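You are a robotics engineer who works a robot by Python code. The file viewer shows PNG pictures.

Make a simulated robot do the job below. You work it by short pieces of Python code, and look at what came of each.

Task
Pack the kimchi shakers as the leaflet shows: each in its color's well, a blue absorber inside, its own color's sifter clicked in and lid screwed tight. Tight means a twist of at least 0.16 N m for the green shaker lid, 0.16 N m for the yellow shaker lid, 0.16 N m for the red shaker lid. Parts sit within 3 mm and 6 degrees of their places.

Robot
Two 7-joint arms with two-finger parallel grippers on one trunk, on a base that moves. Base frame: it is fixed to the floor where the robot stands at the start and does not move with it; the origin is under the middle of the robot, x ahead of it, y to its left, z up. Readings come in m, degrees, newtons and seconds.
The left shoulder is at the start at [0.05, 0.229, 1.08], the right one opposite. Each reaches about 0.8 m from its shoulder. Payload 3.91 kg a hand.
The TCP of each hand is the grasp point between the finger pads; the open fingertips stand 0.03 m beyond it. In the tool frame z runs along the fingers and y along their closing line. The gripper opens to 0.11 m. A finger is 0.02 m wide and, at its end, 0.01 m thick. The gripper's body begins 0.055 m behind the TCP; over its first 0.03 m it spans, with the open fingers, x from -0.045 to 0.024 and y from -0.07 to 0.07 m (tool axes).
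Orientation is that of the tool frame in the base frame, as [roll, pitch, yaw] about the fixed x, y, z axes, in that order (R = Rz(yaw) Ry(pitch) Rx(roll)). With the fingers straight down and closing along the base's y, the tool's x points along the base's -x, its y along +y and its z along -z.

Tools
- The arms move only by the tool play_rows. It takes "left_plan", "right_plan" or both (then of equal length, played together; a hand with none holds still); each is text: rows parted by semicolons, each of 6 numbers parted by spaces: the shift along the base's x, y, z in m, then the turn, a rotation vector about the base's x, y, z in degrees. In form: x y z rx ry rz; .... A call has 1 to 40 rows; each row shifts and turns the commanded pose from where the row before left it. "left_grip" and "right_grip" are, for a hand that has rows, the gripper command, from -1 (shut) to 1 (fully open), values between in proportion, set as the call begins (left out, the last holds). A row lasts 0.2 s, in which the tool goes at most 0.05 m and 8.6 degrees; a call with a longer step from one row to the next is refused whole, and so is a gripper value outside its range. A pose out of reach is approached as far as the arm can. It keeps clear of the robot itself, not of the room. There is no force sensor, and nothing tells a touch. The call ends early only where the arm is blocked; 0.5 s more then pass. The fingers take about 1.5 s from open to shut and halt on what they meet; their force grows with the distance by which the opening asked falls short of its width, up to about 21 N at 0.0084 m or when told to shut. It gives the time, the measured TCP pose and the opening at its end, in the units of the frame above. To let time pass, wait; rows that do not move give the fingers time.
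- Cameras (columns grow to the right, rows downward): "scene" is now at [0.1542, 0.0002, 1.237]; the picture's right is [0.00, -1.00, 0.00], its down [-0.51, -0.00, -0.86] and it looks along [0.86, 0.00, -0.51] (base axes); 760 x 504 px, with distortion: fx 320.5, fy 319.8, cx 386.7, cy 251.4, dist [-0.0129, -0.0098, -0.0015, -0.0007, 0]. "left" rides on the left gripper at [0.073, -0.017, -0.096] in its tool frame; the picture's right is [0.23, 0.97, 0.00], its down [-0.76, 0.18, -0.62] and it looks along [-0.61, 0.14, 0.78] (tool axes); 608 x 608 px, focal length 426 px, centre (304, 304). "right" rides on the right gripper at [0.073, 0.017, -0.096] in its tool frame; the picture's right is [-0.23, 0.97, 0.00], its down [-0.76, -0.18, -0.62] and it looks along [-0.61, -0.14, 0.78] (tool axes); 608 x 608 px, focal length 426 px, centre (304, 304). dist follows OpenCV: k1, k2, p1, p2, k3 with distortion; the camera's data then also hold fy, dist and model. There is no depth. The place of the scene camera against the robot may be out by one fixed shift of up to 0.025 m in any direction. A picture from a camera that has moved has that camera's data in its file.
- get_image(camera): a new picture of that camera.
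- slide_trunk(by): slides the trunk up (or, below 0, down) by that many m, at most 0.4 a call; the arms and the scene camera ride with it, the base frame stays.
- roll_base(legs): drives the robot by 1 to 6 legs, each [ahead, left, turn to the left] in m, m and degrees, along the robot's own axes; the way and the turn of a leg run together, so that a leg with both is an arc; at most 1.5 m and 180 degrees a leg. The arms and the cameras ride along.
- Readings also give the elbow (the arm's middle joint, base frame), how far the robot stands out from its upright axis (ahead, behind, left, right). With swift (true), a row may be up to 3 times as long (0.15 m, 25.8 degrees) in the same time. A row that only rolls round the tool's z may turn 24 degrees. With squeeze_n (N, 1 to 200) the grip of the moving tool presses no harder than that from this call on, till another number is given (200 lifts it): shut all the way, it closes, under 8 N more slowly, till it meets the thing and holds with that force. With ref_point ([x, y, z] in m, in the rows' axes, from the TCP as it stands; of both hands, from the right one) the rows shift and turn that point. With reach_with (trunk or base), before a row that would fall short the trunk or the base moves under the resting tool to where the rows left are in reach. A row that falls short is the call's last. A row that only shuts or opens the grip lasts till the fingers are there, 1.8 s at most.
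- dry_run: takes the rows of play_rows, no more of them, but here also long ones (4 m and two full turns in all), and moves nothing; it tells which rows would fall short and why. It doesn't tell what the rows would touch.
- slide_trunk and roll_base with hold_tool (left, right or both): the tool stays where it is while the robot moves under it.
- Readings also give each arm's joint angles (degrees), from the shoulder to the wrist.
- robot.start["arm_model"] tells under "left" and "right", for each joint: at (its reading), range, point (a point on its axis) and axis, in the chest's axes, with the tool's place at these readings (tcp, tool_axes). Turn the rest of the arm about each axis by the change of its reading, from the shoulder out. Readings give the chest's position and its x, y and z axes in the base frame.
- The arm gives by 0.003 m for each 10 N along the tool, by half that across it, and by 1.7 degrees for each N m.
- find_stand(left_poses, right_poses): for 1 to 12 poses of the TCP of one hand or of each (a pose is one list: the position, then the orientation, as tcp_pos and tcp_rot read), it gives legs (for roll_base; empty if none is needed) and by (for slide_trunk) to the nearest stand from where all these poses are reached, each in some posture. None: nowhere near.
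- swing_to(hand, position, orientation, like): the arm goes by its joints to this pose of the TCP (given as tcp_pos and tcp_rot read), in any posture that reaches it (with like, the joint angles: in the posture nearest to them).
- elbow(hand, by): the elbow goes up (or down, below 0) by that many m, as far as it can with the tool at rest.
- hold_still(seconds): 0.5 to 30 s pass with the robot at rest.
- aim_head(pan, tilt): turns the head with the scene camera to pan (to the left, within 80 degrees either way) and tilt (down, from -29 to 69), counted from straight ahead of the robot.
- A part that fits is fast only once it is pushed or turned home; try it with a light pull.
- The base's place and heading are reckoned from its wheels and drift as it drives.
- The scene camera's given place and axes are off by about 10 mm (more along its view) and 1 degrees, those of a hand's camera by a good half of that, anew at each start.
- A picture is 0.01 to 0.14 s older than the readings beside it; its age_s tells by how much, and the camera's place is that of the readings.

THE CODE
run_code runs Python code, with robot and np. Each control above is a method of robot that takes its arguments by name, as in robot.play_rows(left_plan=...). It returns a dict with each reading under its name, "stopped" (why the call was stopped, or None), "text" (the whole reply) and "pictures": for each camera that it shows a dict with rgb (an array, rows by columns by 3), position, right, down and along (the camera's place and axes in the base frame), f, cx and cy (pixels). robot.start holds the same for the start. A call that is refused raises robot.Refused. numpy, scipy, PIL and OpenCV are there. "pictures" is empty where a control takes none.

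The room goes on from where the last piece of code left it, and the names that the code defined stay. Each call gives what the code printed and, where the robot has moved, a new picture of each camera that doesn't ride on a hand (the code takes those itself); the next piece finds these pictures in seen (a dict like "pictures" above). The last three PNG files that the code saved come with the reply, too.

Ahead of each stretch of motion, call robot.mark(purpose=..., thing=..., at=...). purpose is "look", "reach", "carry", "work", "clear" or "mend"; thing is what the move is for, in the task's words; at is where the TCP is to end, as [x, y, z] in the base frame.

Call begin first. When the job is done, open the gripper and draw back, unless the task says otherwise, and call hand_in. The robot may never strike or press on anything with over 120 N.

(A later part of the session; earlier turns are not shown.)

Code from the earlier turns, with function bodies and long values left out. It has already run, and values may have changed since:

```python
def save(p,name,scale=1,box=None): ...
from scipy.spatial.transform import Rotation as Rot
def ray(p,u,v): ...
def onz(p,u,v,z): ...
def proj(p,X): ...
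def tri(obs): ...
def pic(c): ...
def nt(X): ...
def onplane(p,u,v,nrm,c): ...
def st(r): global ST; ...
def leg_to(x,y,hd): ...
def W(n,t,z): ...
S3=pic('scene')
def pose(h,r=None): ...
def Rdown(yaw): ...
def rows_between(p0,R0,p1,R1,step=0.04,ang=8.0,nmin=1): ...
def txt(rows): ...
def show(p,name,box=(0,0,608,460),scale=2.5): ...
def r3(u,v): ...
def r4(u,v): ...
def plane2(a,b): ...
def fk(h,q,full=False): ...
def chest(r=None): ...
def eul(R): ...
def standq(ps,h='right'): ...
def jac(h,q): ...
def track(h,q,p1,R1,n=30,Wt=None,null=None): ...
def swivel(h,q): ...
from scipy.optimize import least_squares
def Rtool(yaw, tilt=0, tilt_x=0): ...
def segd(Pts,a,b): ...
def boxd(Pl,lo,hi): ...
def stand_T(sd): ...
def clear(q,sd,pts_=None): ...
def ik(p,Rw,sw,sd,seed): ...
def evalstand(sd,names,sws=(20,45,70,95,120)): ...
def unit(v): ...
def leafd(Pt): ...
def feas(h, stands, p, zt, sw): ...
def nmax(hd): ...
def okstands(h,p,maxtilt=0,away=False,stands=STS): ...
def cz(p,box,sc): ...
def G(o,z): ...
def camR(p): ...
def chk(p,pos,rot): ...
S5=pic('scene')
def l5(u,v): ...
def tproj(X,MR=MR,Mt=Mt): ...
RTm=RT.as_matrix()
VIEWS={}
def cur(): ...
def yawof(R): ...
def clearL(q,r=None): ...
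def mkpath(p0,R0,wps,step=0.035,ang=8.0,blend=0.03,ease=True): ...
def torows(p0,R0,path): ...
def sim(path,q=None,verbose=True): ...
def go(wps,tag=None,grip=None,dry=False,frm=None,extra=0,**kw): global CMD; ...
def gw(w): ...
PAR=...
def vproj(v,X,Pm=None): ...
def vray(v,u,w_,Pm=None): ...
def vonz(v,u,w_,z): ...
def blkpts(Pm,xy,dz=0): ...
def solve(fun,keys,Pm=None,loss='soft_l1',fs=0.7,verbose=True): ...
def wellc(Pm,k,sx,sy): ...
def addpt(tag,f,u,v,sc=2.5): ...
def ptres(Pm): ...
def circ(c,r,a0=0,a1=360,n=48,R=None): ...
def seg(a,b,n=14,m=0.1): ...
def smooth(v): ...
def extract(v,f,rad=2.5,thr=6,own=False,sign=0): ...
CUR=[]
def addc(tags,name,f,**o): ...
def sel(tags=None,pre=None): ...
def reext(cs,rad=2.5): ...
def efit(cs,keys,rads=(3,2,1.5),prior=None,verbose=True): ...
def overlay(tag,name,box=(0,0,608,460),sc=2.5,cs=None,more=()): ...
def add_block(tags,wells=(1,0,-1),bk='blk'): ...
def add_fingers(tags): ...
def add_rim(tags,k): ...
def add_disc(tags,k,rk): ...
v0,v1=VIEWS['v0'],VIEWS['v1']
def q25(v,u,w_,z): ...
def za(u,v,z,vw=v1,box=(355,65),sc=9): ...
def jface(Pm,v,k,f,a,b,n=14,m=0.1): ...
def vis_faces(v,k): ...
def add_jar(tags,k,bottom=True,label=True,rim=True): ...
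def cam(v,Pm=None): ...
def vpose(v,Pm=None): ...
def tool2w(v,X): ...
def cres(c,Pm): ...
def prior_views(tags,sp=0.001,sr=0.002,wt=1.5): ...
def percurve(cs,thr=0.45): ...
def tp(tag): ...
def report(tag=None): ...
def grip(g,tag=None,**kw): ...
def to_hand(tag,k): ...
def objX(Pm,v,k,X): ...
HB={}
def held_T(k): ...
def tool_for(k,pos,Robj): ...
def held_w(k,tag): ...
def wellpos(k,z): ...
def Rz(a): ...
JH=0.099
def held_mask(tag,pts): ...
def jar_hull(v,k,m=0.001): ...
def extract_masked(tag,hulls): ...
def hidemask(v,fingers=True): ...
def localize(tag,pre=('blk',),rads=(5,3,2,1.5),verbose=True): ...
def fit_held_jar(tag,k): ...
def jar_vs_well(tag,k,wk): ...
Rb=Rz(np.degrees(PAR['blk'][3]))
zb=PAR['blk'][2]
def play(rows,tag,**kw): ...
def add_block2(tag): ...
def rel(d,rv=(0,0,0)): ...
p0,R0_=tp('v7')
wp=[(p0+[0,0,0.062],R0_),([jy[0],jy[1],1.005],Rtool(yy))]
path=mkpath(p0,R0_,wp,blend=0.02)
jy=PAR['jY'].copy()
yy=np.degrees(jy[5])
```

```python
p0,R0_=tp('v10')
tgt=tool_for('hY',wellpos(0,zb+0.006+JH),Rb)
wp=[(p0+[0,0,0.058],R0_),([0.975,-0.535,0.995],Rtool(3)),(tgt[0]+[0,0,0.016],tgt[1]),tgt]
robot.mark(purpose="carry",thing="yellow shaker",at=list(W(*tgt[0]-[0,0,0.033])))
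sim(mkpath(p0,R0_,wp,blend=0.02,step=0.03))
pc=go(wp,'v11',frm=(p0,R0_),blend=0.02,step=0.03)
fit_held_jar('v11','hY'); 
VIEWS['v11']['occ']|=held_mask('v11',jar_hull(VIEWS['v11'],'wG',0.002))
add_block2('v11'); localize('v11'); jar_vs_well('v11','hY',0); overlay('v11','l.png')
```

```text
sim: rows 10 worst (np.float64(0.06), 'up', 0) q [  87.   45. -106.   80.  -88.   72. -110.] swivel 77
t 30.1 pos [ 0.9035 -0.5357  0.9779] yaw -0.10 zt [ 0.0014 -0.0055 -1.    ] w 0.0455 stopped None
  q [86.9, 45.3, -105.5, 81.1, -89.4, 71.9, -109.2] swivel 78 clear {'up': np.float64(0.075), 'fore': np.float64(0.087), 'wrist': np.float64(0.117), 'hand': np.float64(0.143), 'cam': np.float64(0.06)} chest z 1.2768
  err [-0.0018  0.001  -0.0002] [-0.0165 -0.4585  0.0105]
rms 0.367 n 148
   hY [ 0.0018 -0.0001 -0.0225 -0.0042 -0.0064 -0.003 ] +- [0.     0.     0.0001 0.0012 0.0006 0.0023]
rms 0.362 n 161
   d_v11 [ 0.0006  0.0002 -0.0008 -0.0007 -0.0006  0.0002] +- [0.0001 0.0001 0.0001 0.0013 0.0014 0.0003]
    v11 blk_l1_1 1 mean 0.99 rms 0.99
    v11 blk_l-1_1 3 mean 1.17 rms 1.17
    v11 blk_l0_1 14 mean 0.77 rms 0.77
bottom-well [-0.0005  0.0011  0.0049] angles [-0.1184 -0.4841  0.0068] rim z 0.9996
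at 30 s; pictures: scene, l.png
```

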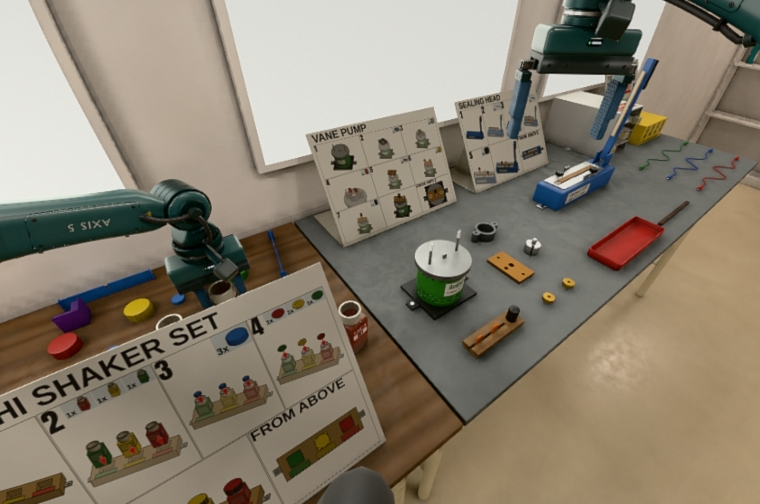

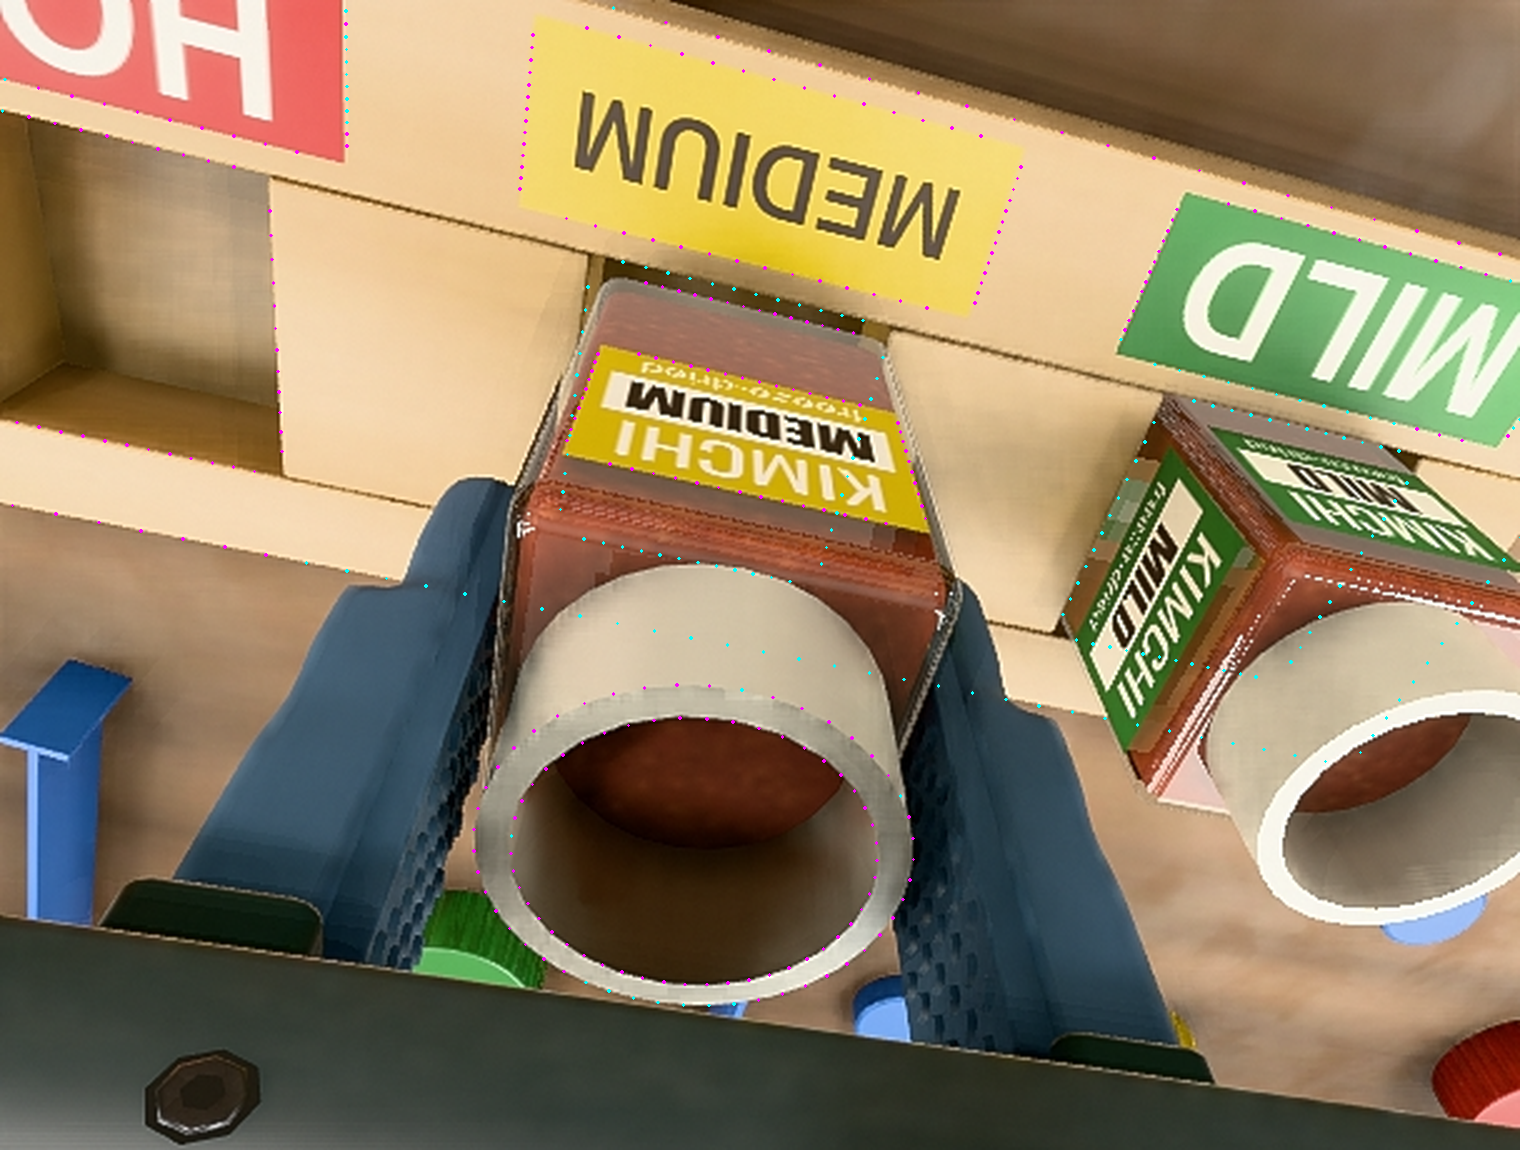

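```python
PAR['lab'][2]=0.035
def insert_jar(tag,k,wk,Robj,newtag):
    a=tool_for(k,wellpos(wk,zb+0.0035+JH),Robj); b=tool_for(k,wellpos(wk,zb-0.009+JH),Robj)
    p0,R0_=tp(tag); play(torows(p0,R0_,[a,((a[0]+b[0])/2,a[1]),b]),newtag)
def refit(tag,k,wk,others=()):
    add_jar(tag,k,bottom=False)
    for c in sel([tag],pre=[k]): c['o']['own']=True
    efit(sel([tag],pre=[k]),{k:None},rads=(4,2.5,1.5)); extract_masked(tag,jar_hull(VIEWS[tag],k))
    for o in others: VIEWS[tag]['occ']|=held_mask(tag,jar_hull(VIEWS[tag],o,0.002))
    add_block2(tag); localize(tag); jar_vs_well(tag,k,wk)
insert_jar('v11','hY',0,Rb,'v12'); refit('v12','hY',0,['wG'])
```

```text
t 31.1 pos [ 0.905  -0.5376  0.9626] yaw -0.15 zt [-0.005  -0.0002 -1.    ] w 0.0455 stopped None
  q [85.2, 44.2, -105.7, 79.1, -89.5, 70.9, -110.0] swivel 77 clear {'up': np.float64(0.069), 'fore': np.float64(0.08), 'wrist': np.float64(0.119), 'hand': np.float64(0.149), 'cam': np.float64(0.066)} chest z 1.2768
rms 0.376 n 133
   hY [ 0.0018 -0.0002 -0.0225 -0.0053 -0.0056 -0.004 ] +- [0.0001 0.     0.0001 0.0012 0.0008 0.0027]
rms 0.269 n 158
   d_v12 [-0.      0.0013  0.     -0.0005 -0.0031 -0.0003] +- [0.0001 0.0001 0.0001 0.0009 0.0015 0.0002]
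    v12 blk_w-1_0 7 mean -0.73 rms 0.74
bottom-well [-0.      0.0008 -0.0095] angles [ 0.2604 -0.2101 -0.0286] rim z 0.9851
at 31 s; pictures: scene
```

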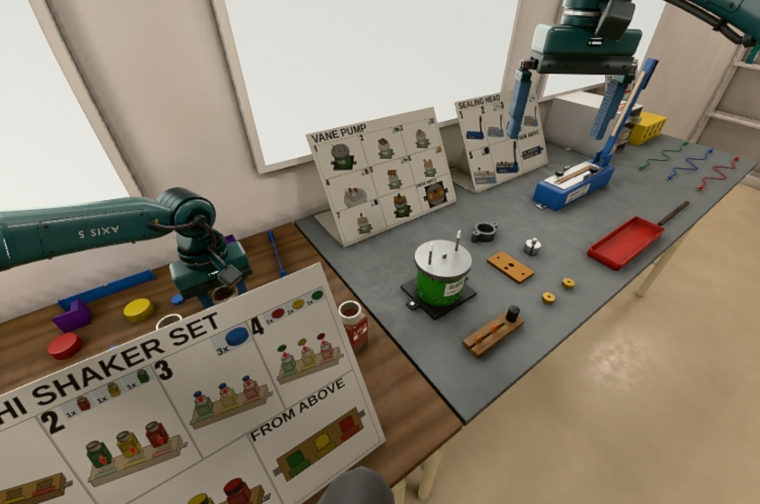

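```python
pc=play([rel([0,-0.0003,-0.010]),rel([0,0,-0.006]),rel([0,0,-0.0025])],'v13'); refit('v13','hY',0,['wG'])
print('foot corner',q25(v0,567,28,0.864))
X,e=tri([(S5,323,260.5),(S3,420+1417/5-.5,220+42/5-.5)]); print(nt(X),e)
print(nt(onz(S5,323,260.5,1.118)),nt(onz(S5,385,440,0.862)), nt(onz(S5,351,307,0.96)))
LEAF=np.array([[0.582+(0.730-0.582)*a,t,0.862+(1.120-0.862)*a] for a in np.linspace(0,1,20) for t in np.linspace(-0.660,-0.23,44)])
p0,R0_=tp('v13'); jr=PAR['jR']
for tl in (-18,-22):
    Rg=Rtool(10,tl); zt=Rg.as_matrix()[:,2]; g=np.array([jr[0],jr[1],0.937])
    wp=[(p0+[0,0,0.065],R0_),([0.875,-0.69,1.02],Rtool(8,tl*0.8)),(g-0.085*zt,Rg),(g,Rg)]
    path=mkpath(p0,R0_,wp,blend=0.025); q=sim(path); print(clearL(q))
```

```text
t 31.9 pos [ 0.9066 -0.538   0.9451] yaw -0.23 zt [-0.0035 -0.0031 -1.    ] w 0.0455 stopped None
  q [83.2, 43.1, -105.9, 77.2, -90.1, 68.9, -110.5] swivel 77 clear {'up': np.float64(0.062), 'fore': np.float64(0.072), 'wrist': np.float64(0.119), 'hand': np.float64(0.156), 'cam': np.float64(0.073)} chest z 1.2771
rms 0.382 n 132
   hY [ 0.0018 -0.0001 -0.0225 -0.0058 -0.0058 -0.0047] +- [0.0001 0.     0.0001 0.0013 0.0009 0.0028]
rms 0.305 n 133
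   d_v13 [-0.0012  0.0006  0.0003 -0.0007 -0.0047  0.0017] +- [0.0001 0.0001 0.0001 0.0011 0.0017 0.0003]
    v13 blk_w-1_0 5 mean -0.83 rms 0.84
bottom-well [ 0.0007 -0.0005 -0.0267] angles [ 0.1173 -0.4032  0.0537] rim z 0.9679
foot corner [ 0.7672 -0.659   0.864 ]
[ 0.7463 -0.6644  1.124 ] [0.0011, 0.0011]
[ 0.7513 -0.6666  1.118 ] [ 0.5894 -0.6576  0.862 ] [ 0.7796 -0.714   0.96  ]
sim: rows 13 worst (np.float64(0.021), 'fore', 12) q [  78.   17. -100.   63.  -76.   73.  -93.] swivel 84
{'up': np.float64(0.030059310943532508), 'fore': np.float64(0.021067515280322545), 'wrist': np.float64(0.04427596156086611), 'hand': np.float64(0.056623856492493796), 'cam': np.float64(0.04837075799387205)}
sim: rows 13 worst (np.float64(0.022), 'fore', 12) q [ 77.  16. -99.  60. -72.  74. -97.] swivel 85
{'up': np.float64(0.024446921837811664), 'fore': np.float64(0.02227592402884577), 'wrist': np.float64(0.05382211210845645), 'hand': np.float64(0.06379465655512066), 'cam': np.float64(0.04817208773822991)}
at 32 s; pictures: scene
```

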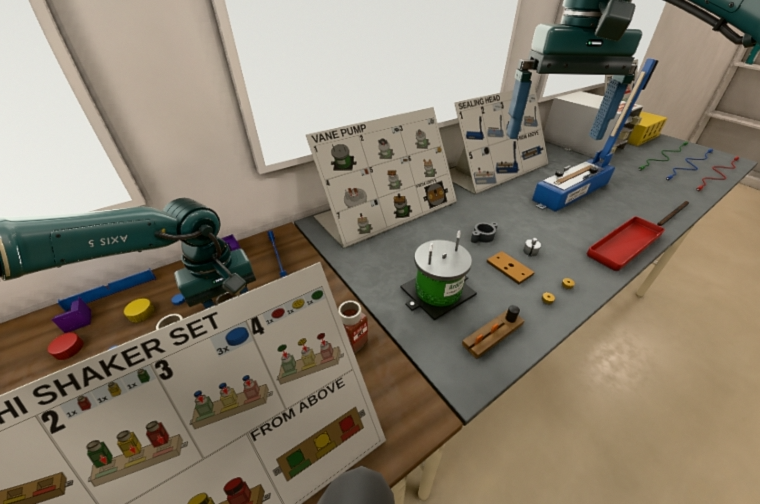

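```python
def ikL(p,Rw,sw,seed=None):
    c,R=chest(); c=RTm.T@c; R=RTm.T@R; pl=R.T@(np.array(p)-c); Rl=R.T@Rw.as_matrix()
    def f(q):
        tcp,Rt=fk('left',q); return np.r_[(tcp-pl)*10,Rot.from_matrix(Rt@Rl.T).as_rotvec(),np.radians(swivel('left',q)-sw)*0.3]
    s=least_squares(f,ST['left_joint angles'] if seed is None else seed,x_scale=50,max_nfev=60); return s.x,np.abs(s.fun[:6]).max()
def elbz(q): return fk('left',q,True)[2][3][2]+ST['chest position'][2]
Rg=Rtool(10,-20); zt=Rg.as_matrix()[:,2]; g=np.array([jr[0],jr[1],0.937])
wp=[(p0+[0,0,0.065],R0_),([0.875,-0.69,1.02],Rtool(8,-16)),(g-0.085*zt,Rg),(g,Rg)]
for sw in (77,65,55):
    q,e=ikL(p0,R0_,sw); print(sw,q.round(0),'elbow z %.3f'%elbz(q)); q=sim(mkpath(p0,R0_,wp,blend=0.025),q); print({k:round(v,3) for k,v in clearL(q).items()})
for nm,p,Rw in [('A1',[.806,-.5785,.892],Rtool(0,-20)),('A1',[.806,-.5785,.892],Rtool(90,0,0)),('A1',[.806,-.5785,.892],Rtool(180,15)),('A2',[1.0005,-.317,.893],Rtool(0)),('A3',[1.081,-.444,.893],Rtool(0,15)),('A3',[1.081,-.444,.893],Rtool(0,22)),('wR',[.904,-.632,.945],Rtool(90,-20)),('wR',[.904,-.632,.945],Rtool(0,-20))]:
  for sw in (75,60):
    q,e=ikL(p,Rw,sw); print(nm,sw,'e %.4f'%e,q.round(0),{k:round(v,3) for k,v in clearL(q).items()})
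```

```text
77 [  83.   43. -105.   78.  -91.   69. -110.] elbow z 1.242
sim: rows 13 worst (np.float64(0.022), 'fore', 12) q [ 77.  17. -99.  61. -74.  74. -95.] swivel 85
{'up': np.float64(0.026), 'fore': np.float64(0.022), 'wrist': np.float64(0.049), 'hand': np.float64(0.06), 'cam': np.float64(0.048)}
65 [  92.   40. -121.   78.  -81.   61. -111.] elbow z 1.275
sim: rows 13 worst (np.float64(0.029), 'fore', 12) q [  83.   15. -112.   61.  -62.   67.  -97.] swivel 72
{'up': np.float64(0.054), 'fore': np.float64(0.029), 'wrist': np.float64(0.049), 'hand': np.float64(0.06), 'cam': np.float64(0.048)}
55 [  98.   37. -133.   78.  -73.   55. -112.] elbow z 1.301
sim: rows 13 worst (np.float64(0.031), 'fore', 12) q [  88.   13. -122.   61.  -52.   63. -100.] swivel 62
{'up': np.float64(0.073), 'fore': np.float64(0.031), 'wrist': np.float64(0.049), 'hand': np.float64(0.06), 'cam': np.float64(0.048)}
A1 75 e 0.0000 [  77.   34. -108.   72.  -72.   69. -113.] {'up': np.float64(0.035), 'fore': np.float64(0.04), 'wrist': np.float64(0.097), 'hand': np.float64(0.131), 'cam': np.float64(0.048)}
A1 60 e 0.0000 [  86.   30. -125.   72.  -59.   61. -117.] {'up': np.float64(0.067), 'fore': np.float64(0.052), 'wrist': np.float64(0.097), 'hand': np.float64(0.131), 'cam': np.float64(0.048)}
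A1 75 e 0.0000 [  80.   37. -111.   89.  -99.   62.    1.] {'up': np.float64(0.047), 'fore': np.float64(0.016), 'wrist': np.float64(0.033), 'hand': np.float64(0.064), 'cam': np.float64(0.103)}
A1 60 e 0.0000 [  90.   32. -128.   89.  -88.   52.    1.] {'up': np.float64(0.084), 'fore': np.float64(0.018), 'wrist': np.float64(0.033), 'hand': np.float64(0.064), 'cam': np.float64(0.103)}
A1 75 e 0.0000 [  78.   35. -109.   77.  -78.   66. -288.] {'up': np.float64(0.04), 'fore': np.float64(0.038), 'wrist': np.float64(0.081), 'hand': np.float64(0.108), 'cam': np.float64(0.174)}
A1 60 e 0.0000 [  88.   31. -126.   77.  -65.   57. -291.] {'up': np.float64(0.073), 'fore': np.float64(0.047), 'wrist': np.float64(0.081), 'hand': np.float64(0.108), 'cam': np.float64(0.174)}
A2 75 e 0.0000 [  67.   60.  -93.   58.  -88.   65. -147.] {'up': np.float64(0.036), 'fore': np.float64(0.044), 'wrist': np.float64(0.221), 'hand': np.float64(0.267), 'cam': np.float64(0.185)}
A2 60 e 0.0000 [  81.   58. -118.   58.  -74.   58. -149.] {'up': np.float64(0.06), 'fore': np.float64(0.068), 'wrist': np.float64(0.221), 'hand': np.float64(0.267), 'cam': np.float64(0.185)}
A3 75 e 0.0000 [  71.   34.  -99.   30.  -90.   55. -146.] {'up': np.float64(0.016), 'fore': np.float64(0.031), 'wrist': np.float64(0.253), 'hand': np.float64(0.32), 'cam': np.float64(0.244)}
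A3 60 e 0.0000 [  76.   33. -116.   30.  -75.   51. -146.] {'up': np.float64(0.028), 'fore': np.float64(0.044), 'wrist': np.float64(0.253), 'hand': np.float64(0.32), 'cam': np.float64(0.244)}
A3 75 e 0.0000 [  71.   40.  -99.   43. -102.   49. -132.] {'up': np.float64(0.02), 'fore': np.float64(0.035), 'wrist': np.float64(0.232), 'hand': np.float64(0.313), 'cam': np.float64(0.243)}
A3 60 e 0.0000 [  78.   38. -117.   43.  -88.   43. -132.] {'up': np.float64(0.039), 'fore': np.float64(0.056), 'wrist': np.float64(0.232), 'hand': np.float64(0.313), 'cam': np.float64(0.243)}
wR 75 e 0.0000 [  83.   37. -108.   72.  -80.   49.  -25.] {'up': np.float64(0.06), 'fore': np.float64(0.072), 'wrist': np.float64(0.122), 'hand': np.float64(0.121), 'cam': np.float64(0.165)}
wR 60 e 0.0000 [  92.   33. -125.   72.  -65.   40.  -28.] {'up': np.float64(0.091), 'fore': np.float64(0.088), 'wrist': np.float64(0.122), 'hand': np.float64(0.121), 'cam': np.float64(0.165)}
wR 75 e 0.0000 [  78.   13. -105.   25.  -64.   86. -136.] {'up': np.float64(0.03), 'fore': np.float64(0.04), 'wrist': np.float64(0.171), 'hand': np.float64(0.193), 'cam': np.float64(0.113)}
wR 60 e 0.0000 [  82.   12. -120.   25.  -49.   84. -138.] {'up': np.float64(0.041), 'fore': np.float64(0.049), 'wrist': np.float64(0.171), 'hand': np.float64(0.193), 'cam': np.float64(0.113)}
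at 32 s; pictures: none, as the robot has not moved
```

```python
robot.mark(purpose="clear",thing="yellow shaker",at=list(W(0.905,-0.537,1.0)))
st(robot.play_rows(left_plan=txt([rel([0,0,0.001]),rel([0,0,0.0]),rel([0,0,0])]),left_grip=gw(0.07)))
robot.mark(purpose="reach",thing="red shaker",at=list(W(*g)))
wp=[(p0+[0,0,0.068],R0_),([0.875,-0.69,1.025],Rtool(8,-16)),(g-0.085*zt,Rg)]
pc=go(wp,None,frm=(p0,R0_),blend=0.025)
p,R,_=cur(); q,e=ikL(p,R,60); by=elbz(q)-elbz(ST['left_joint angles']); print('by',by)
st(robot.elbow(hand='left',by=float(round(by,3)))); pc=report('v14')
add_jar('v14','jR',label=False); add_disc('v14','A1','rA'); add_block2('v14')
overlay('v14','l.png')
```

```text
t 35.1 pos [ 0.7931 -0.706   1.0151] yaw 9.97 zt [-0.3529 -0.0591 -0.9338] w 0.0696 stopped None
  q [85.0, 19.4, -97.1, 61.5, -68.9, 82.0, -96.0] swivel 85 clear {'up': np.float64(0.064), 'fore': np.float64(0.076), 'wrist': np.float64(0.055), 'hand': np.float64(0.056), 'cam': np.float64(0.045)} chest z 1.2731
  err [ 0.0021 -0.0002 -0.0018] [ 0.0031  0.9807 -0.0335]
by 0.05575309185547095
t 36.1 pos [ 0.7926 -0.7063  1.0153] yaw 9.88 zt [-0.3538 -0.0591 -0.9334] w 0.0696 stopped None
  q [96.6, 15.5, -120.9, 61.5, -47.2, 71.6, -102.7] swivel 61 clear {'up': np.float64(0.111), 'fore': np.float64(0.093), 'wrist': np.float64(0.055), 'hand': np.float64(0.055), 'cam': np.float64(0.045)} chest z 1.2754
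at 36 s; pictures: scene, l.png
```

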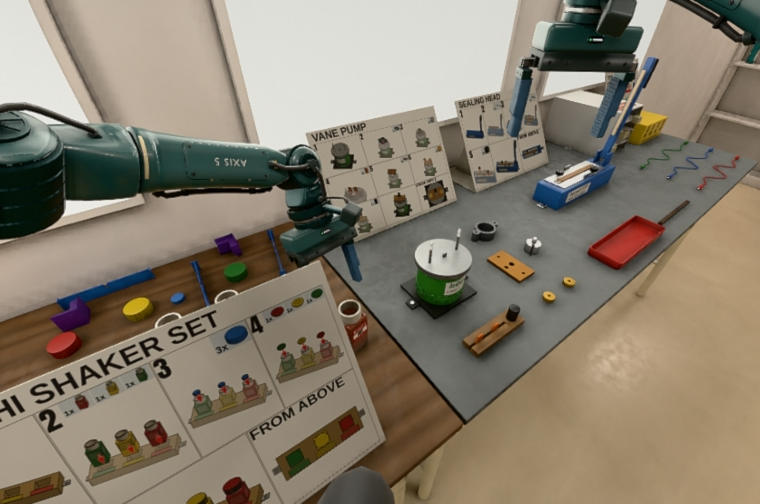

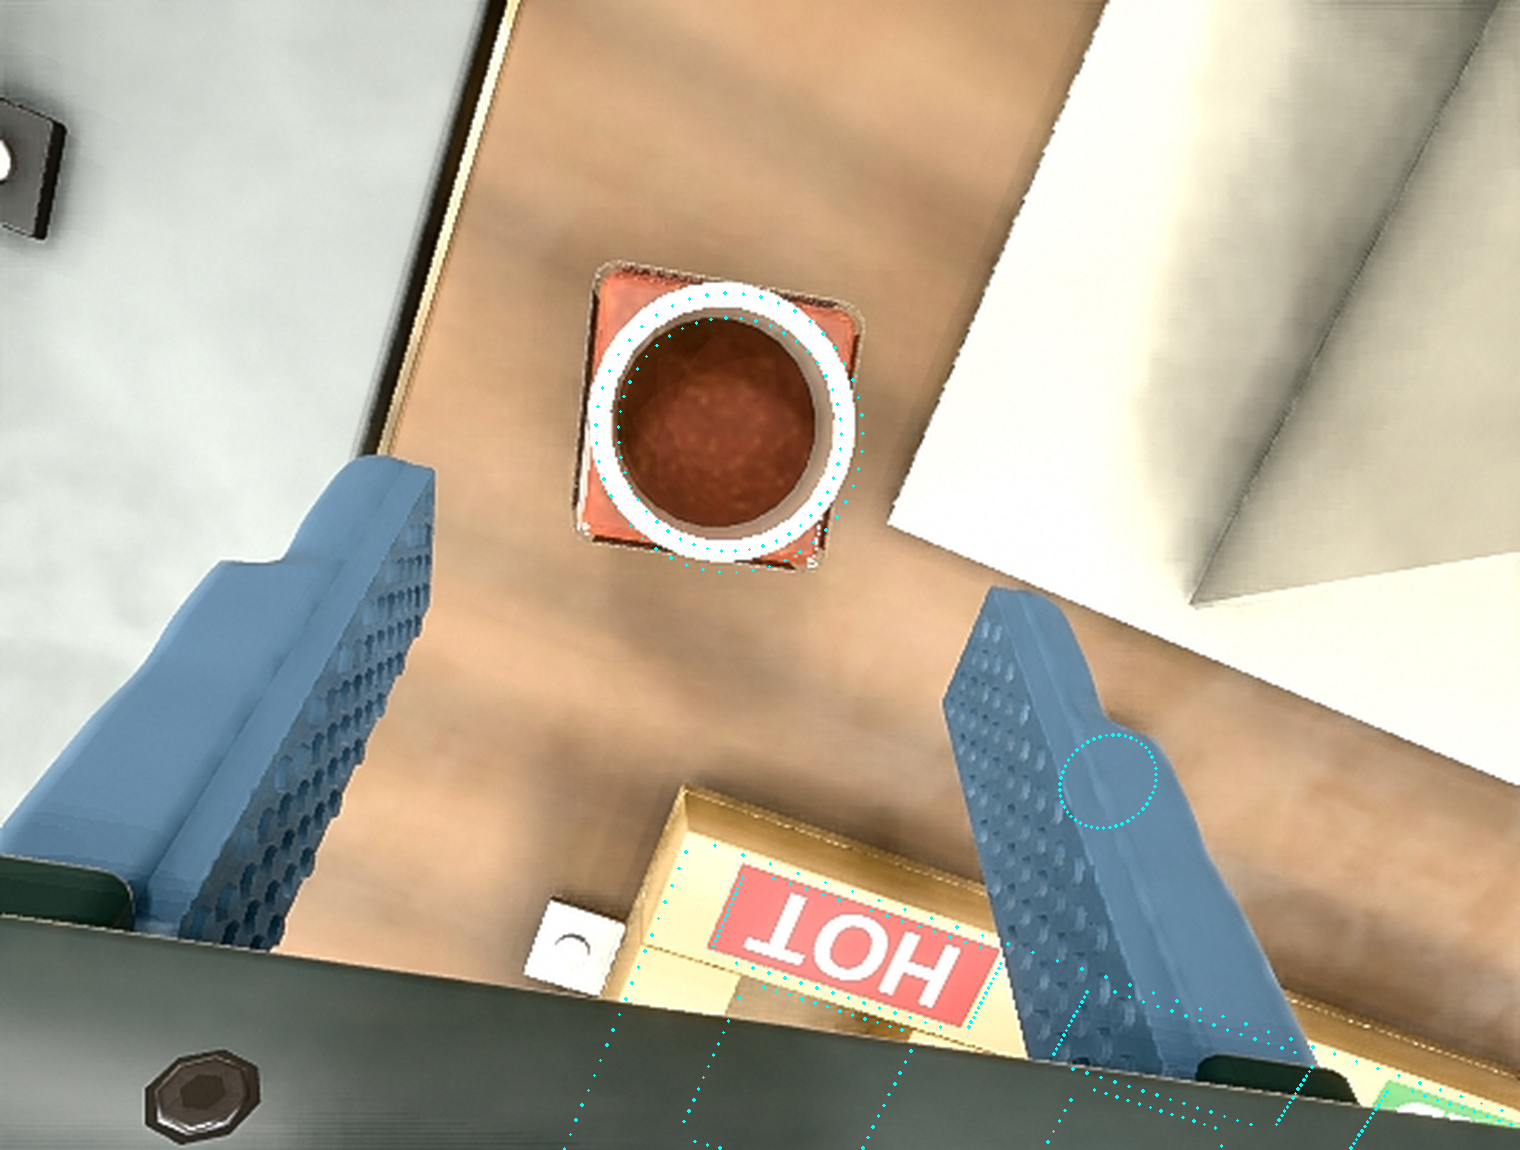

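```python
v14=VIEWS['v14']
CUR[:]=[c for c in CUR if not(c['tag']=='v14' and c['name'].startswith('A1'))]
localize('v14',pre=['blk_l','blk_f','blk_e-1','blk_w-1_0','blk_w-1_3'],rads=(5,3,2))
PAR['jR'][:2]=q25(v14,721,422,0.96)[:2]; PAR['jR'][2]=0.96
cs=[q25(v14,u,w_,0.9365) for u,w_ in [(597,259),(869,303),(824,575),(570,541)]]; print(np.array(cs))
print([np.degrees(np.arctan2(*(cs[(i+1)%4]-cs[i])[1::-1])) for i in range(4)])
PAR['jR'][5]=np.radians(14); PAR['jt']=np.array([0.023,0.0235])
for f in range(4): addc('v14','jR_t%d'%f,lambda Pm,v,f=f:objX(Pm,v,'jR',seg([Pm['jt'][0],-.02,-Pm['jt'][1]],[Pm['jt'][0],.02,-Pm['jt'][1]],20,0.02)@Rz(90*f).as_matrix().T),sign=0)
efit(sel(['v14'],pre=['jR_o','jR_i']),dict(jR=[0,1]),rads=(3,1.5))
overlay('v14','l.png',(215,90,365,245),7)
```

```text
rms 0.202 n 100
   d_v14 [ 0.0008  0.0012  0.0011  0.0001 -0.0006 -0.0002] +- [0.0001 0.0001 0.0002 0.0006 0.0009 0.0004]
[[ 0.7454 -0.7383  0.9365]
 [ 0.7343 -0.6943  0.9365]
 [ 0.7789 -0.6834  0.9365]
 [ 0.7898 -0.7277  0.9365]]
[np.float64(104.20384780542068), np.float64(13.610165147675824), np.float64(-76.16989851097826), np.float64(-166.5169151195507)]
rms 0.272 n 94
   jR [ 0.7622 -0.7111  0.96    0.      0.      0.2443] +- [0. 0.]
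at 36 s; pictures: l.png
```

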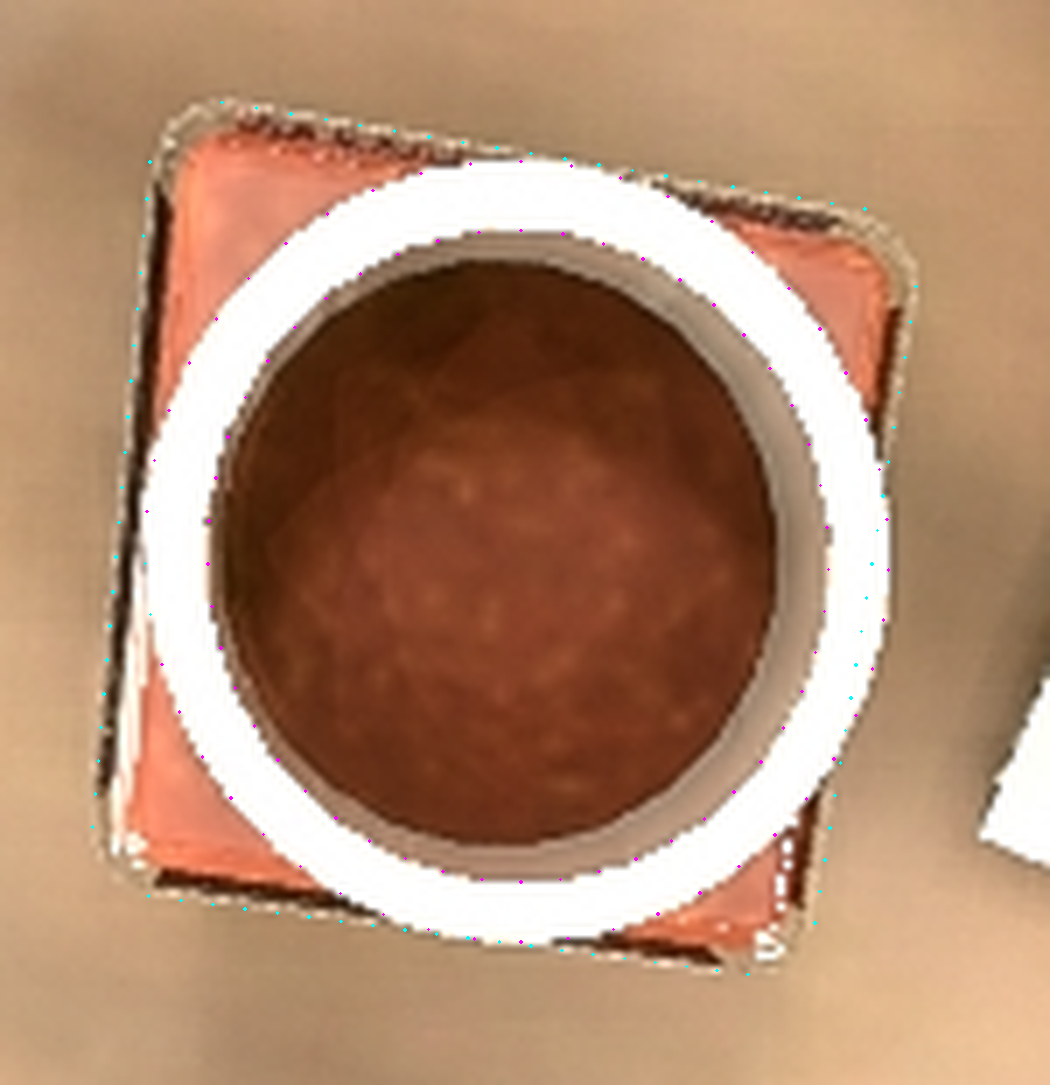

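```python
PAR['jR'][5]=np.radians(13.8); jr=PAR['jR'].copy()
Rg=Rtool(13.8,-20); zt=Rg.as_matrix()[:,2]; g=np.array([jr[0],jr[1],0.937])+Rz(13.8).apply([0.005,0,0])
wp=[(g-0.045*zt,Rg),(g,Rg)]
p0,R0_=tp('v14'); sim(mkpath(p0,R0_,wp,step=0.022,blend=0.01))
pc=go(wp,'v15',frm=(p0,R0_),step=0.022,blend=0.01)
overlay('v15','l.png',more=[circ(jr[:3],.02)])
```

```text
sim: rows 5 worst (np.float64(0.035), 'fore', 4) q [  89.   13. -124.   62.  -50.   61.  -98.] swivel 60
t 37.5 pos [ 0.7658 -0.7104  0.9367] yaw 13.91 zt [-0.3308 -0.0811 -0.9402] w 0.0696 stopped None
  q [90.0, 13.0, -124.5, 63.1, -49.7, 60.4, -97.5] swivel 60 clear {'up': np.float64(0.08), 'fore': np.float64(0.035), 'wrist': np.float64(0.049), 'hand': np.float64(0.058), 'cam': np.float64(0.05)} chest z 1.2753
  err [-0.0012 -0.0006 -0.0003] [ 0.0711 -0.0748  0.1127]
at 38 s; pictures: scene, l.png
```

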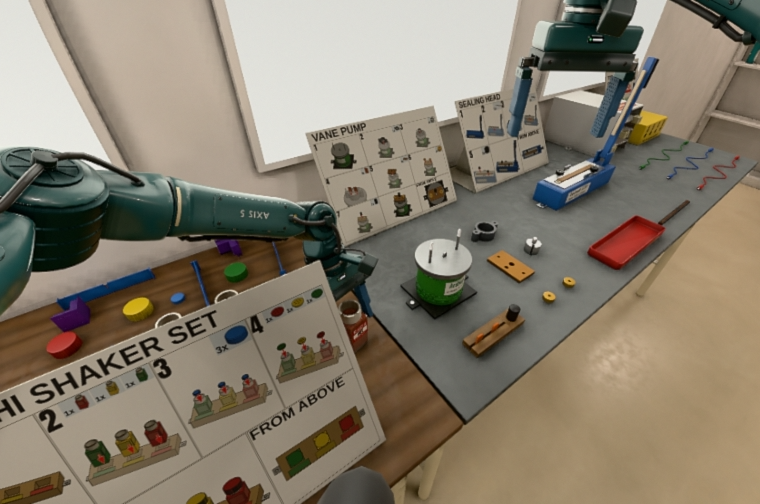

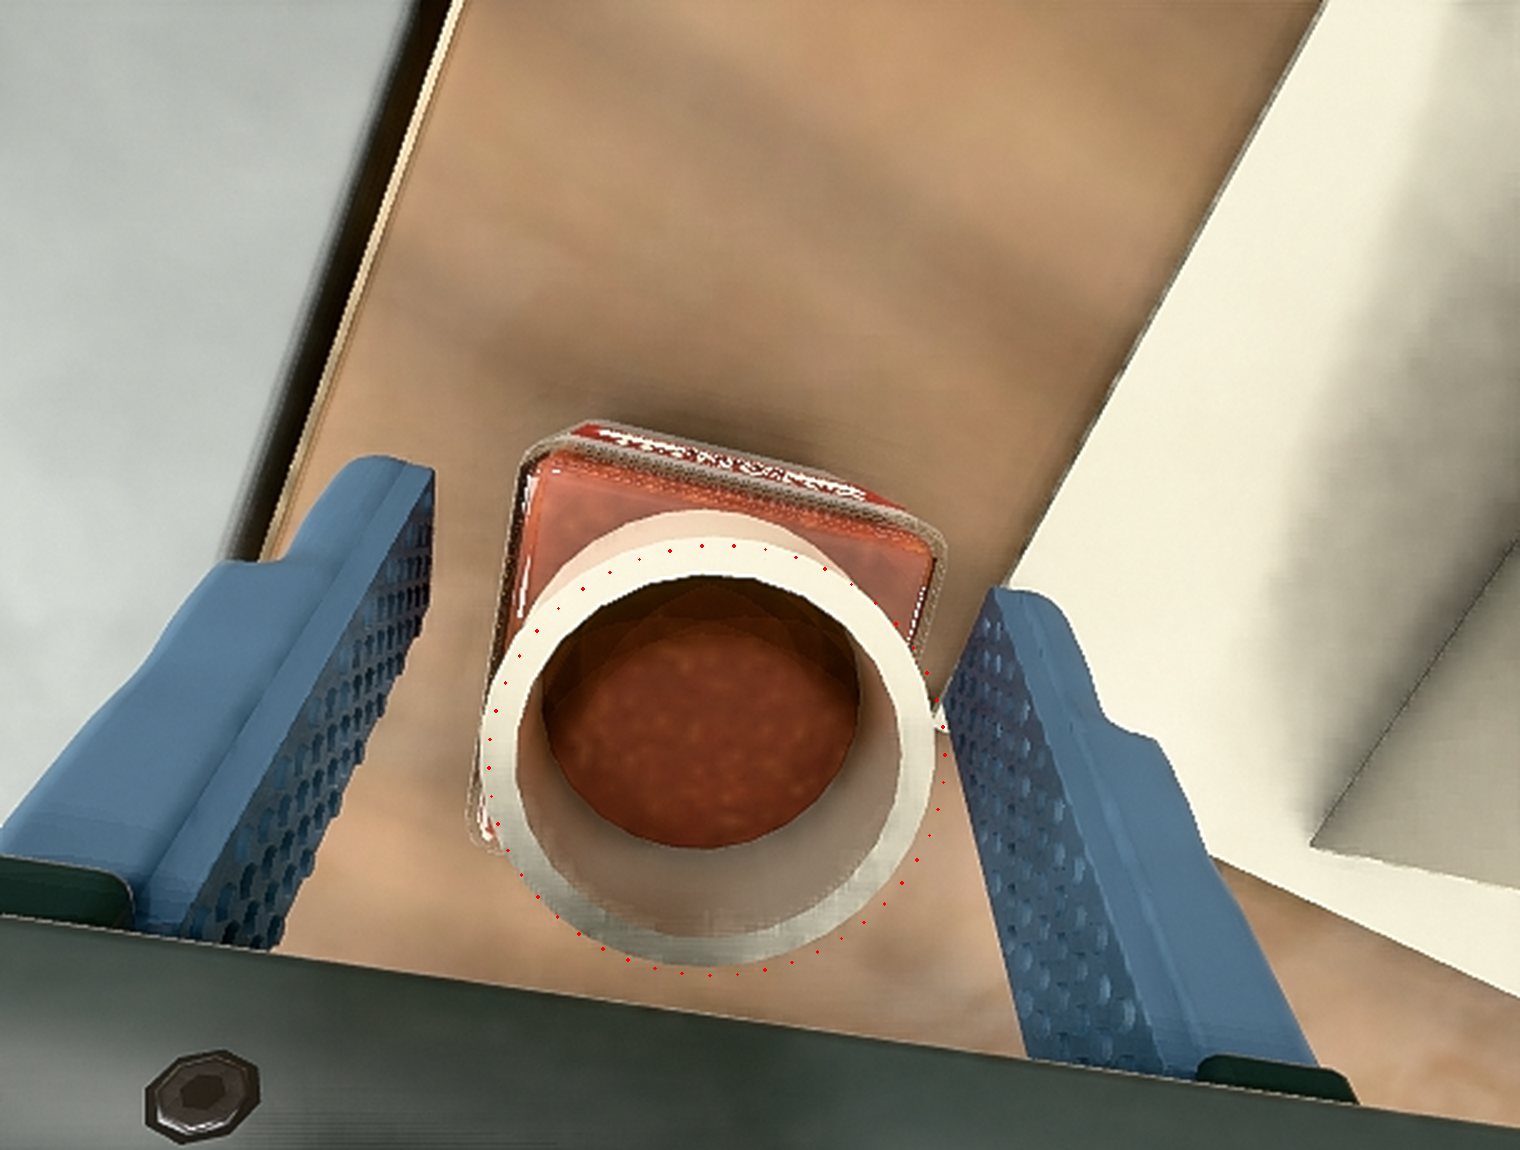

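```python
pc=grip(-1,'v16')
PAR['nk']=np.array([0.022,0.022])
def arc_toward(v,k,far):
    o,_=cam(v); c=objX(PAR,v,k,[0,0,0])[0]; ex=objX(PAR,v,k,[1,0,0])[0]-c; ey=objX(PAR,v,k,[0,1,0])[0]-c
    return np.degrees(np.arctan2((o-c)@ey,(o-c)@ex))+(180 if far else 0)
def add_neck(tag,k,span=55,own=True):
    a=arc_toward(VIEWS[tag],k,False); b=arc_toward(VIEWS[tag],k,True)
    addc(tag,k+'_nb',lambda Pm,v:objX(Pm,v,k,circ([0,0,-Pm['nk'][0]],Pm['rim'][0],a-span,a+span,24)),own=own)
    addc(tag,k+'_fl',lambda Pm,v:objX(Pm,v,k,circ([0,0,-Pm['nk'][1]],Pm['rim'][1],b-span,b+span,24)),own=own)
add_neck('v13','hY',45); add_neck('v7','hG',45)
efit([c for c in sel(['v13','v7']) if c['name'][-3:] in('_nb','_fl')],dict(nk=None),rads=(8,3,1.5))
p,R=tp('v16'); HB['hR']=(R.inv()*Rz(13.8)).as_matrix(); PAR['hR']=np.r_[R.inv().apply(jr[:3]-p),0,0,0]
def fit_hR(tag,sr=0.004):
    addc(tag,'hR_o',lambda Pm,v:objX(Pm,v,'hR',circ([0,0,0],Pm['rim'][0])),own=True); addc(tag,'hR_i',lambda Pm,v:objX(Pm,v,'hR',circ([0,0,0],Pm['rim'][1])),own=True)
    efit(sel([tag],pre=['hR']),{'hR':[0,1,2]},rads=(7,3),verbose=False)
    add_neck(tag,'hR',50)
    addc(tag,'hR_b',lambda Pm,v:jface(Pm,v,'hR',2,(-.02,Pm['jb'][1]),(.02,Pm['jb'][1]),20),own=True)
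    efit(sel([tag],pre=['hR']),{'hR':None},rads=(2.5,1.5),prior=lambda Pm:Pm['hR'][3:]/sr*0.5); percurve(sel([tag],pre=['hR']))
fit_hR('v16'); overlay('v16','l.png',(170,140,410,410),5)
```

```text
t 38.7 pos [ 0.7661 -0.7107  0.9372] yaw 13.88 zt [-0.3297 -0.0815 -0.9406] w 0.0457 stopped None
  q [90.0, 13.0, -124.5, 63.1, -49.8, 60.4, -97.5] swivel 60 clear {'up': np.float64(0.08), 'fore': np.float64(0.035), 'wrist': np.float64(0.049), 'hand': np.float64(0.058), 'cam': np.float64(0.05)} chest z 1.2753
rms 0.160 n 81
   nk [0.0204 0.02  ] +- [0. 0.]
rms 0.447 n 165
   hR [ 0.0115  0.     -0.0196 -0.0009  0.0002  0.0018] +- [0.0001 0.     0.0001 0.0023 0.0006 0.0034]
    v16 hR_i 48 mean 0.66 rms 0.74
at 39 s; pictures: scene, l.png
```

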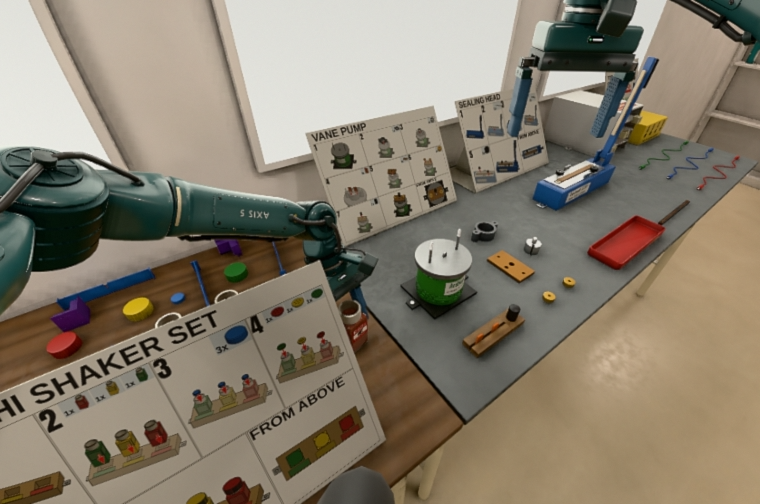

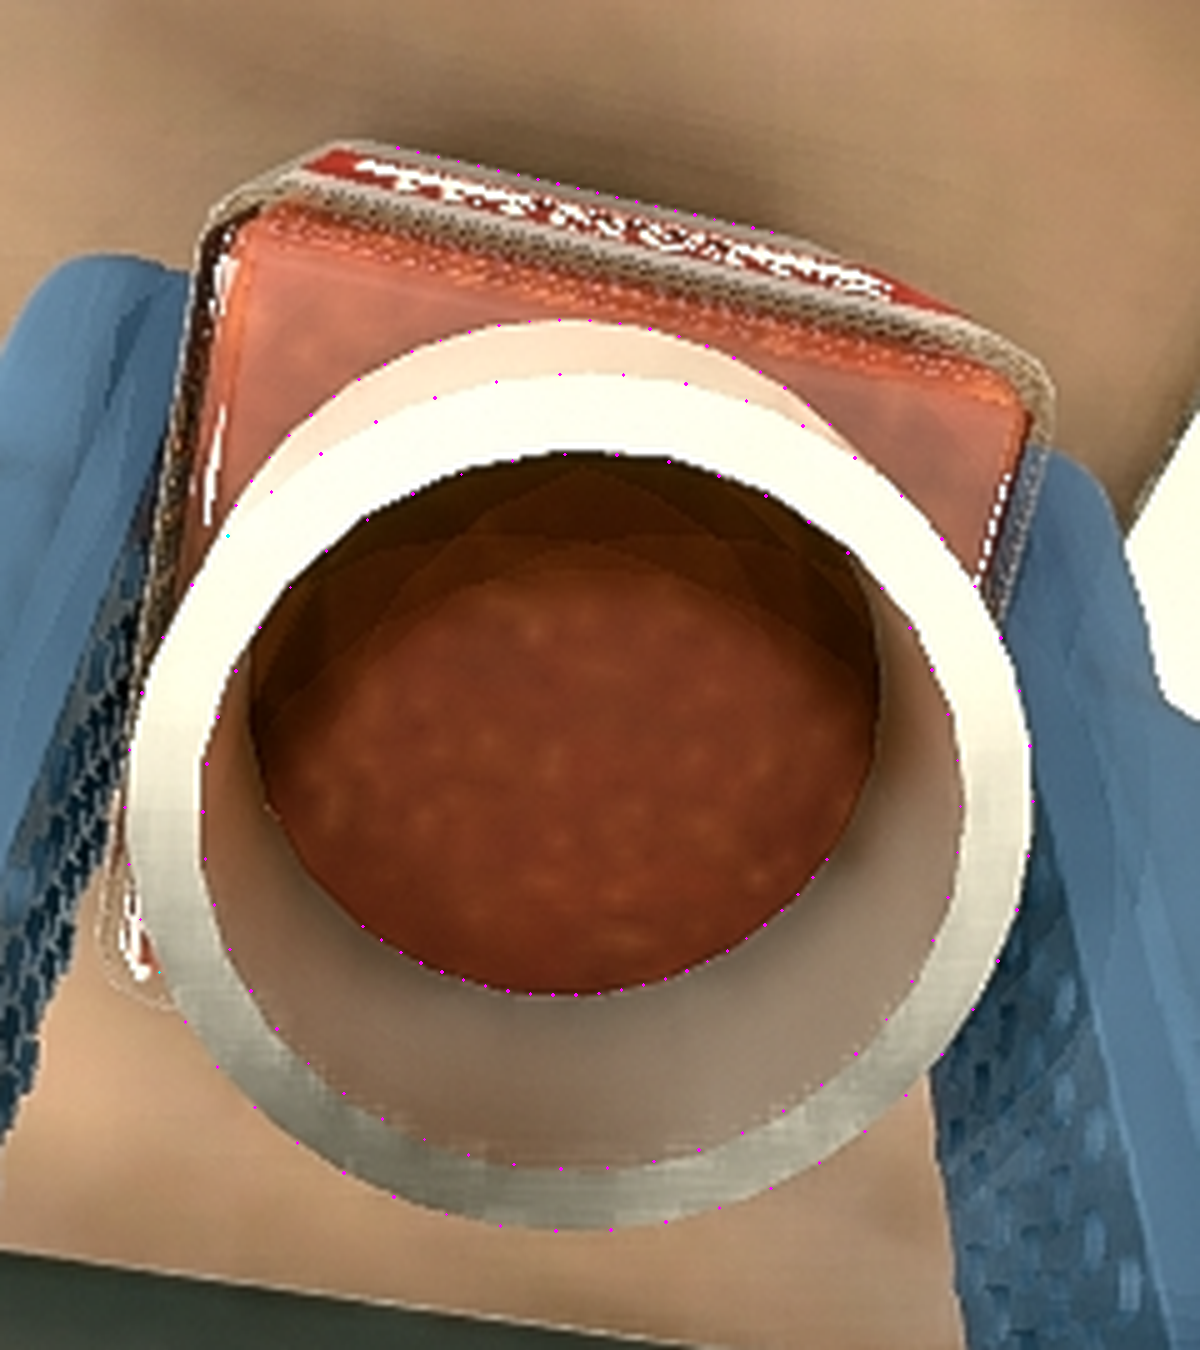

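```python
PAR['rim'][:]=[0.0201,0.0169]; fit_hR('v16')
p0,R0_=tp('v16'); Rb90=Rz(90)*Rb
tgt=tool_for('hR',wellpos(-1,zb+0.006+JH),Rb90)
wp=[(p0+[0.022,0,0.058],R0_),([0.85,-0.69,0.998],Rtool(50,-20)),(tgt[0]+[0,0,0.016],tgt[1]),tgt]
path=go(wp,dry=True,frm=(p0,R0_),blend=0.015,step=0.03)
robot.mark(purpose="carry",thing="red shaker",at=list(W(*tgt[0]-[0,0,0.033])))
pc=go(wp,'v17',frm=(p0,R0_),blend=0.015,step=0.03)
PAR['wY']=np.r_[wellpos(0,0.968),0,0,0]
fit_hR('v17'); extract_masked('v17',jar_hull(VIEWS['v17'],'hR')+jar_hull(VIEWS['v17'],'wY',.002)+jar_hull(VIEWS['v17'],'wG',.002))
add_block2('v17'); localize('v17'); jar_vs_well('v17','hR',-1); overlay('v17','l.png')
```

```text
rms 0.305 n 165
   hR [ 0.0112  0.0001 -0.0193  0.0006  0.0017  0.003 ] +- [0.     0.     0.     0.0015 0.0003 0.0027]
    v16 hR_i 48 mean 0.33 rms 0.47
sim: rows 14 worst (np.float64(0.044), 'fore', 0) q [ 105.   29. -142.   76.  -47.   35.  -34.] swivel 45
every row is in reach
t 42.0 pos [ 0.9042 -0.6266  0.9773] yaw 90.36 zt [ 0.0013 -0.3331 -0.9429] w 0.0457 stopped None
  q [98.5, 35.2, -127.4, 76.5, -64.0, 42.7, -26.2] swivel 59 clear {'up': np.float64(0.108), 'fore': np.float64(0.105), 'wrist': np.float64(0.121), 'hand': np.float64(0.107), 'cam': np.float64(0.163)} chest z 1.2727
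  err [ 0.0004  0.0011 -0.0015] [ 0.3026 -0.0366  0.0489]
rms 0.316 n 155
   hR [ 0.0112  0.0001 -0.0193  0.0006  0.0014  0.0014] +- [0.     0.     0.     0.0016 0.0004 0.0022]
rms 0.220 n 73
   d_v17 [-0.001  -0.0004  0.0014 -0.0005  0.0001 -0.0005] +- [0.0001 0.0001 0.0001 0.0009 0.0007 0.0004]
bottom-well [-0.0006  0.0011  0.006 ] angles [ 0.0039 -0.2852  0.1055] rim z 1.0006
at 42 s; pictures: scene, l.png
```

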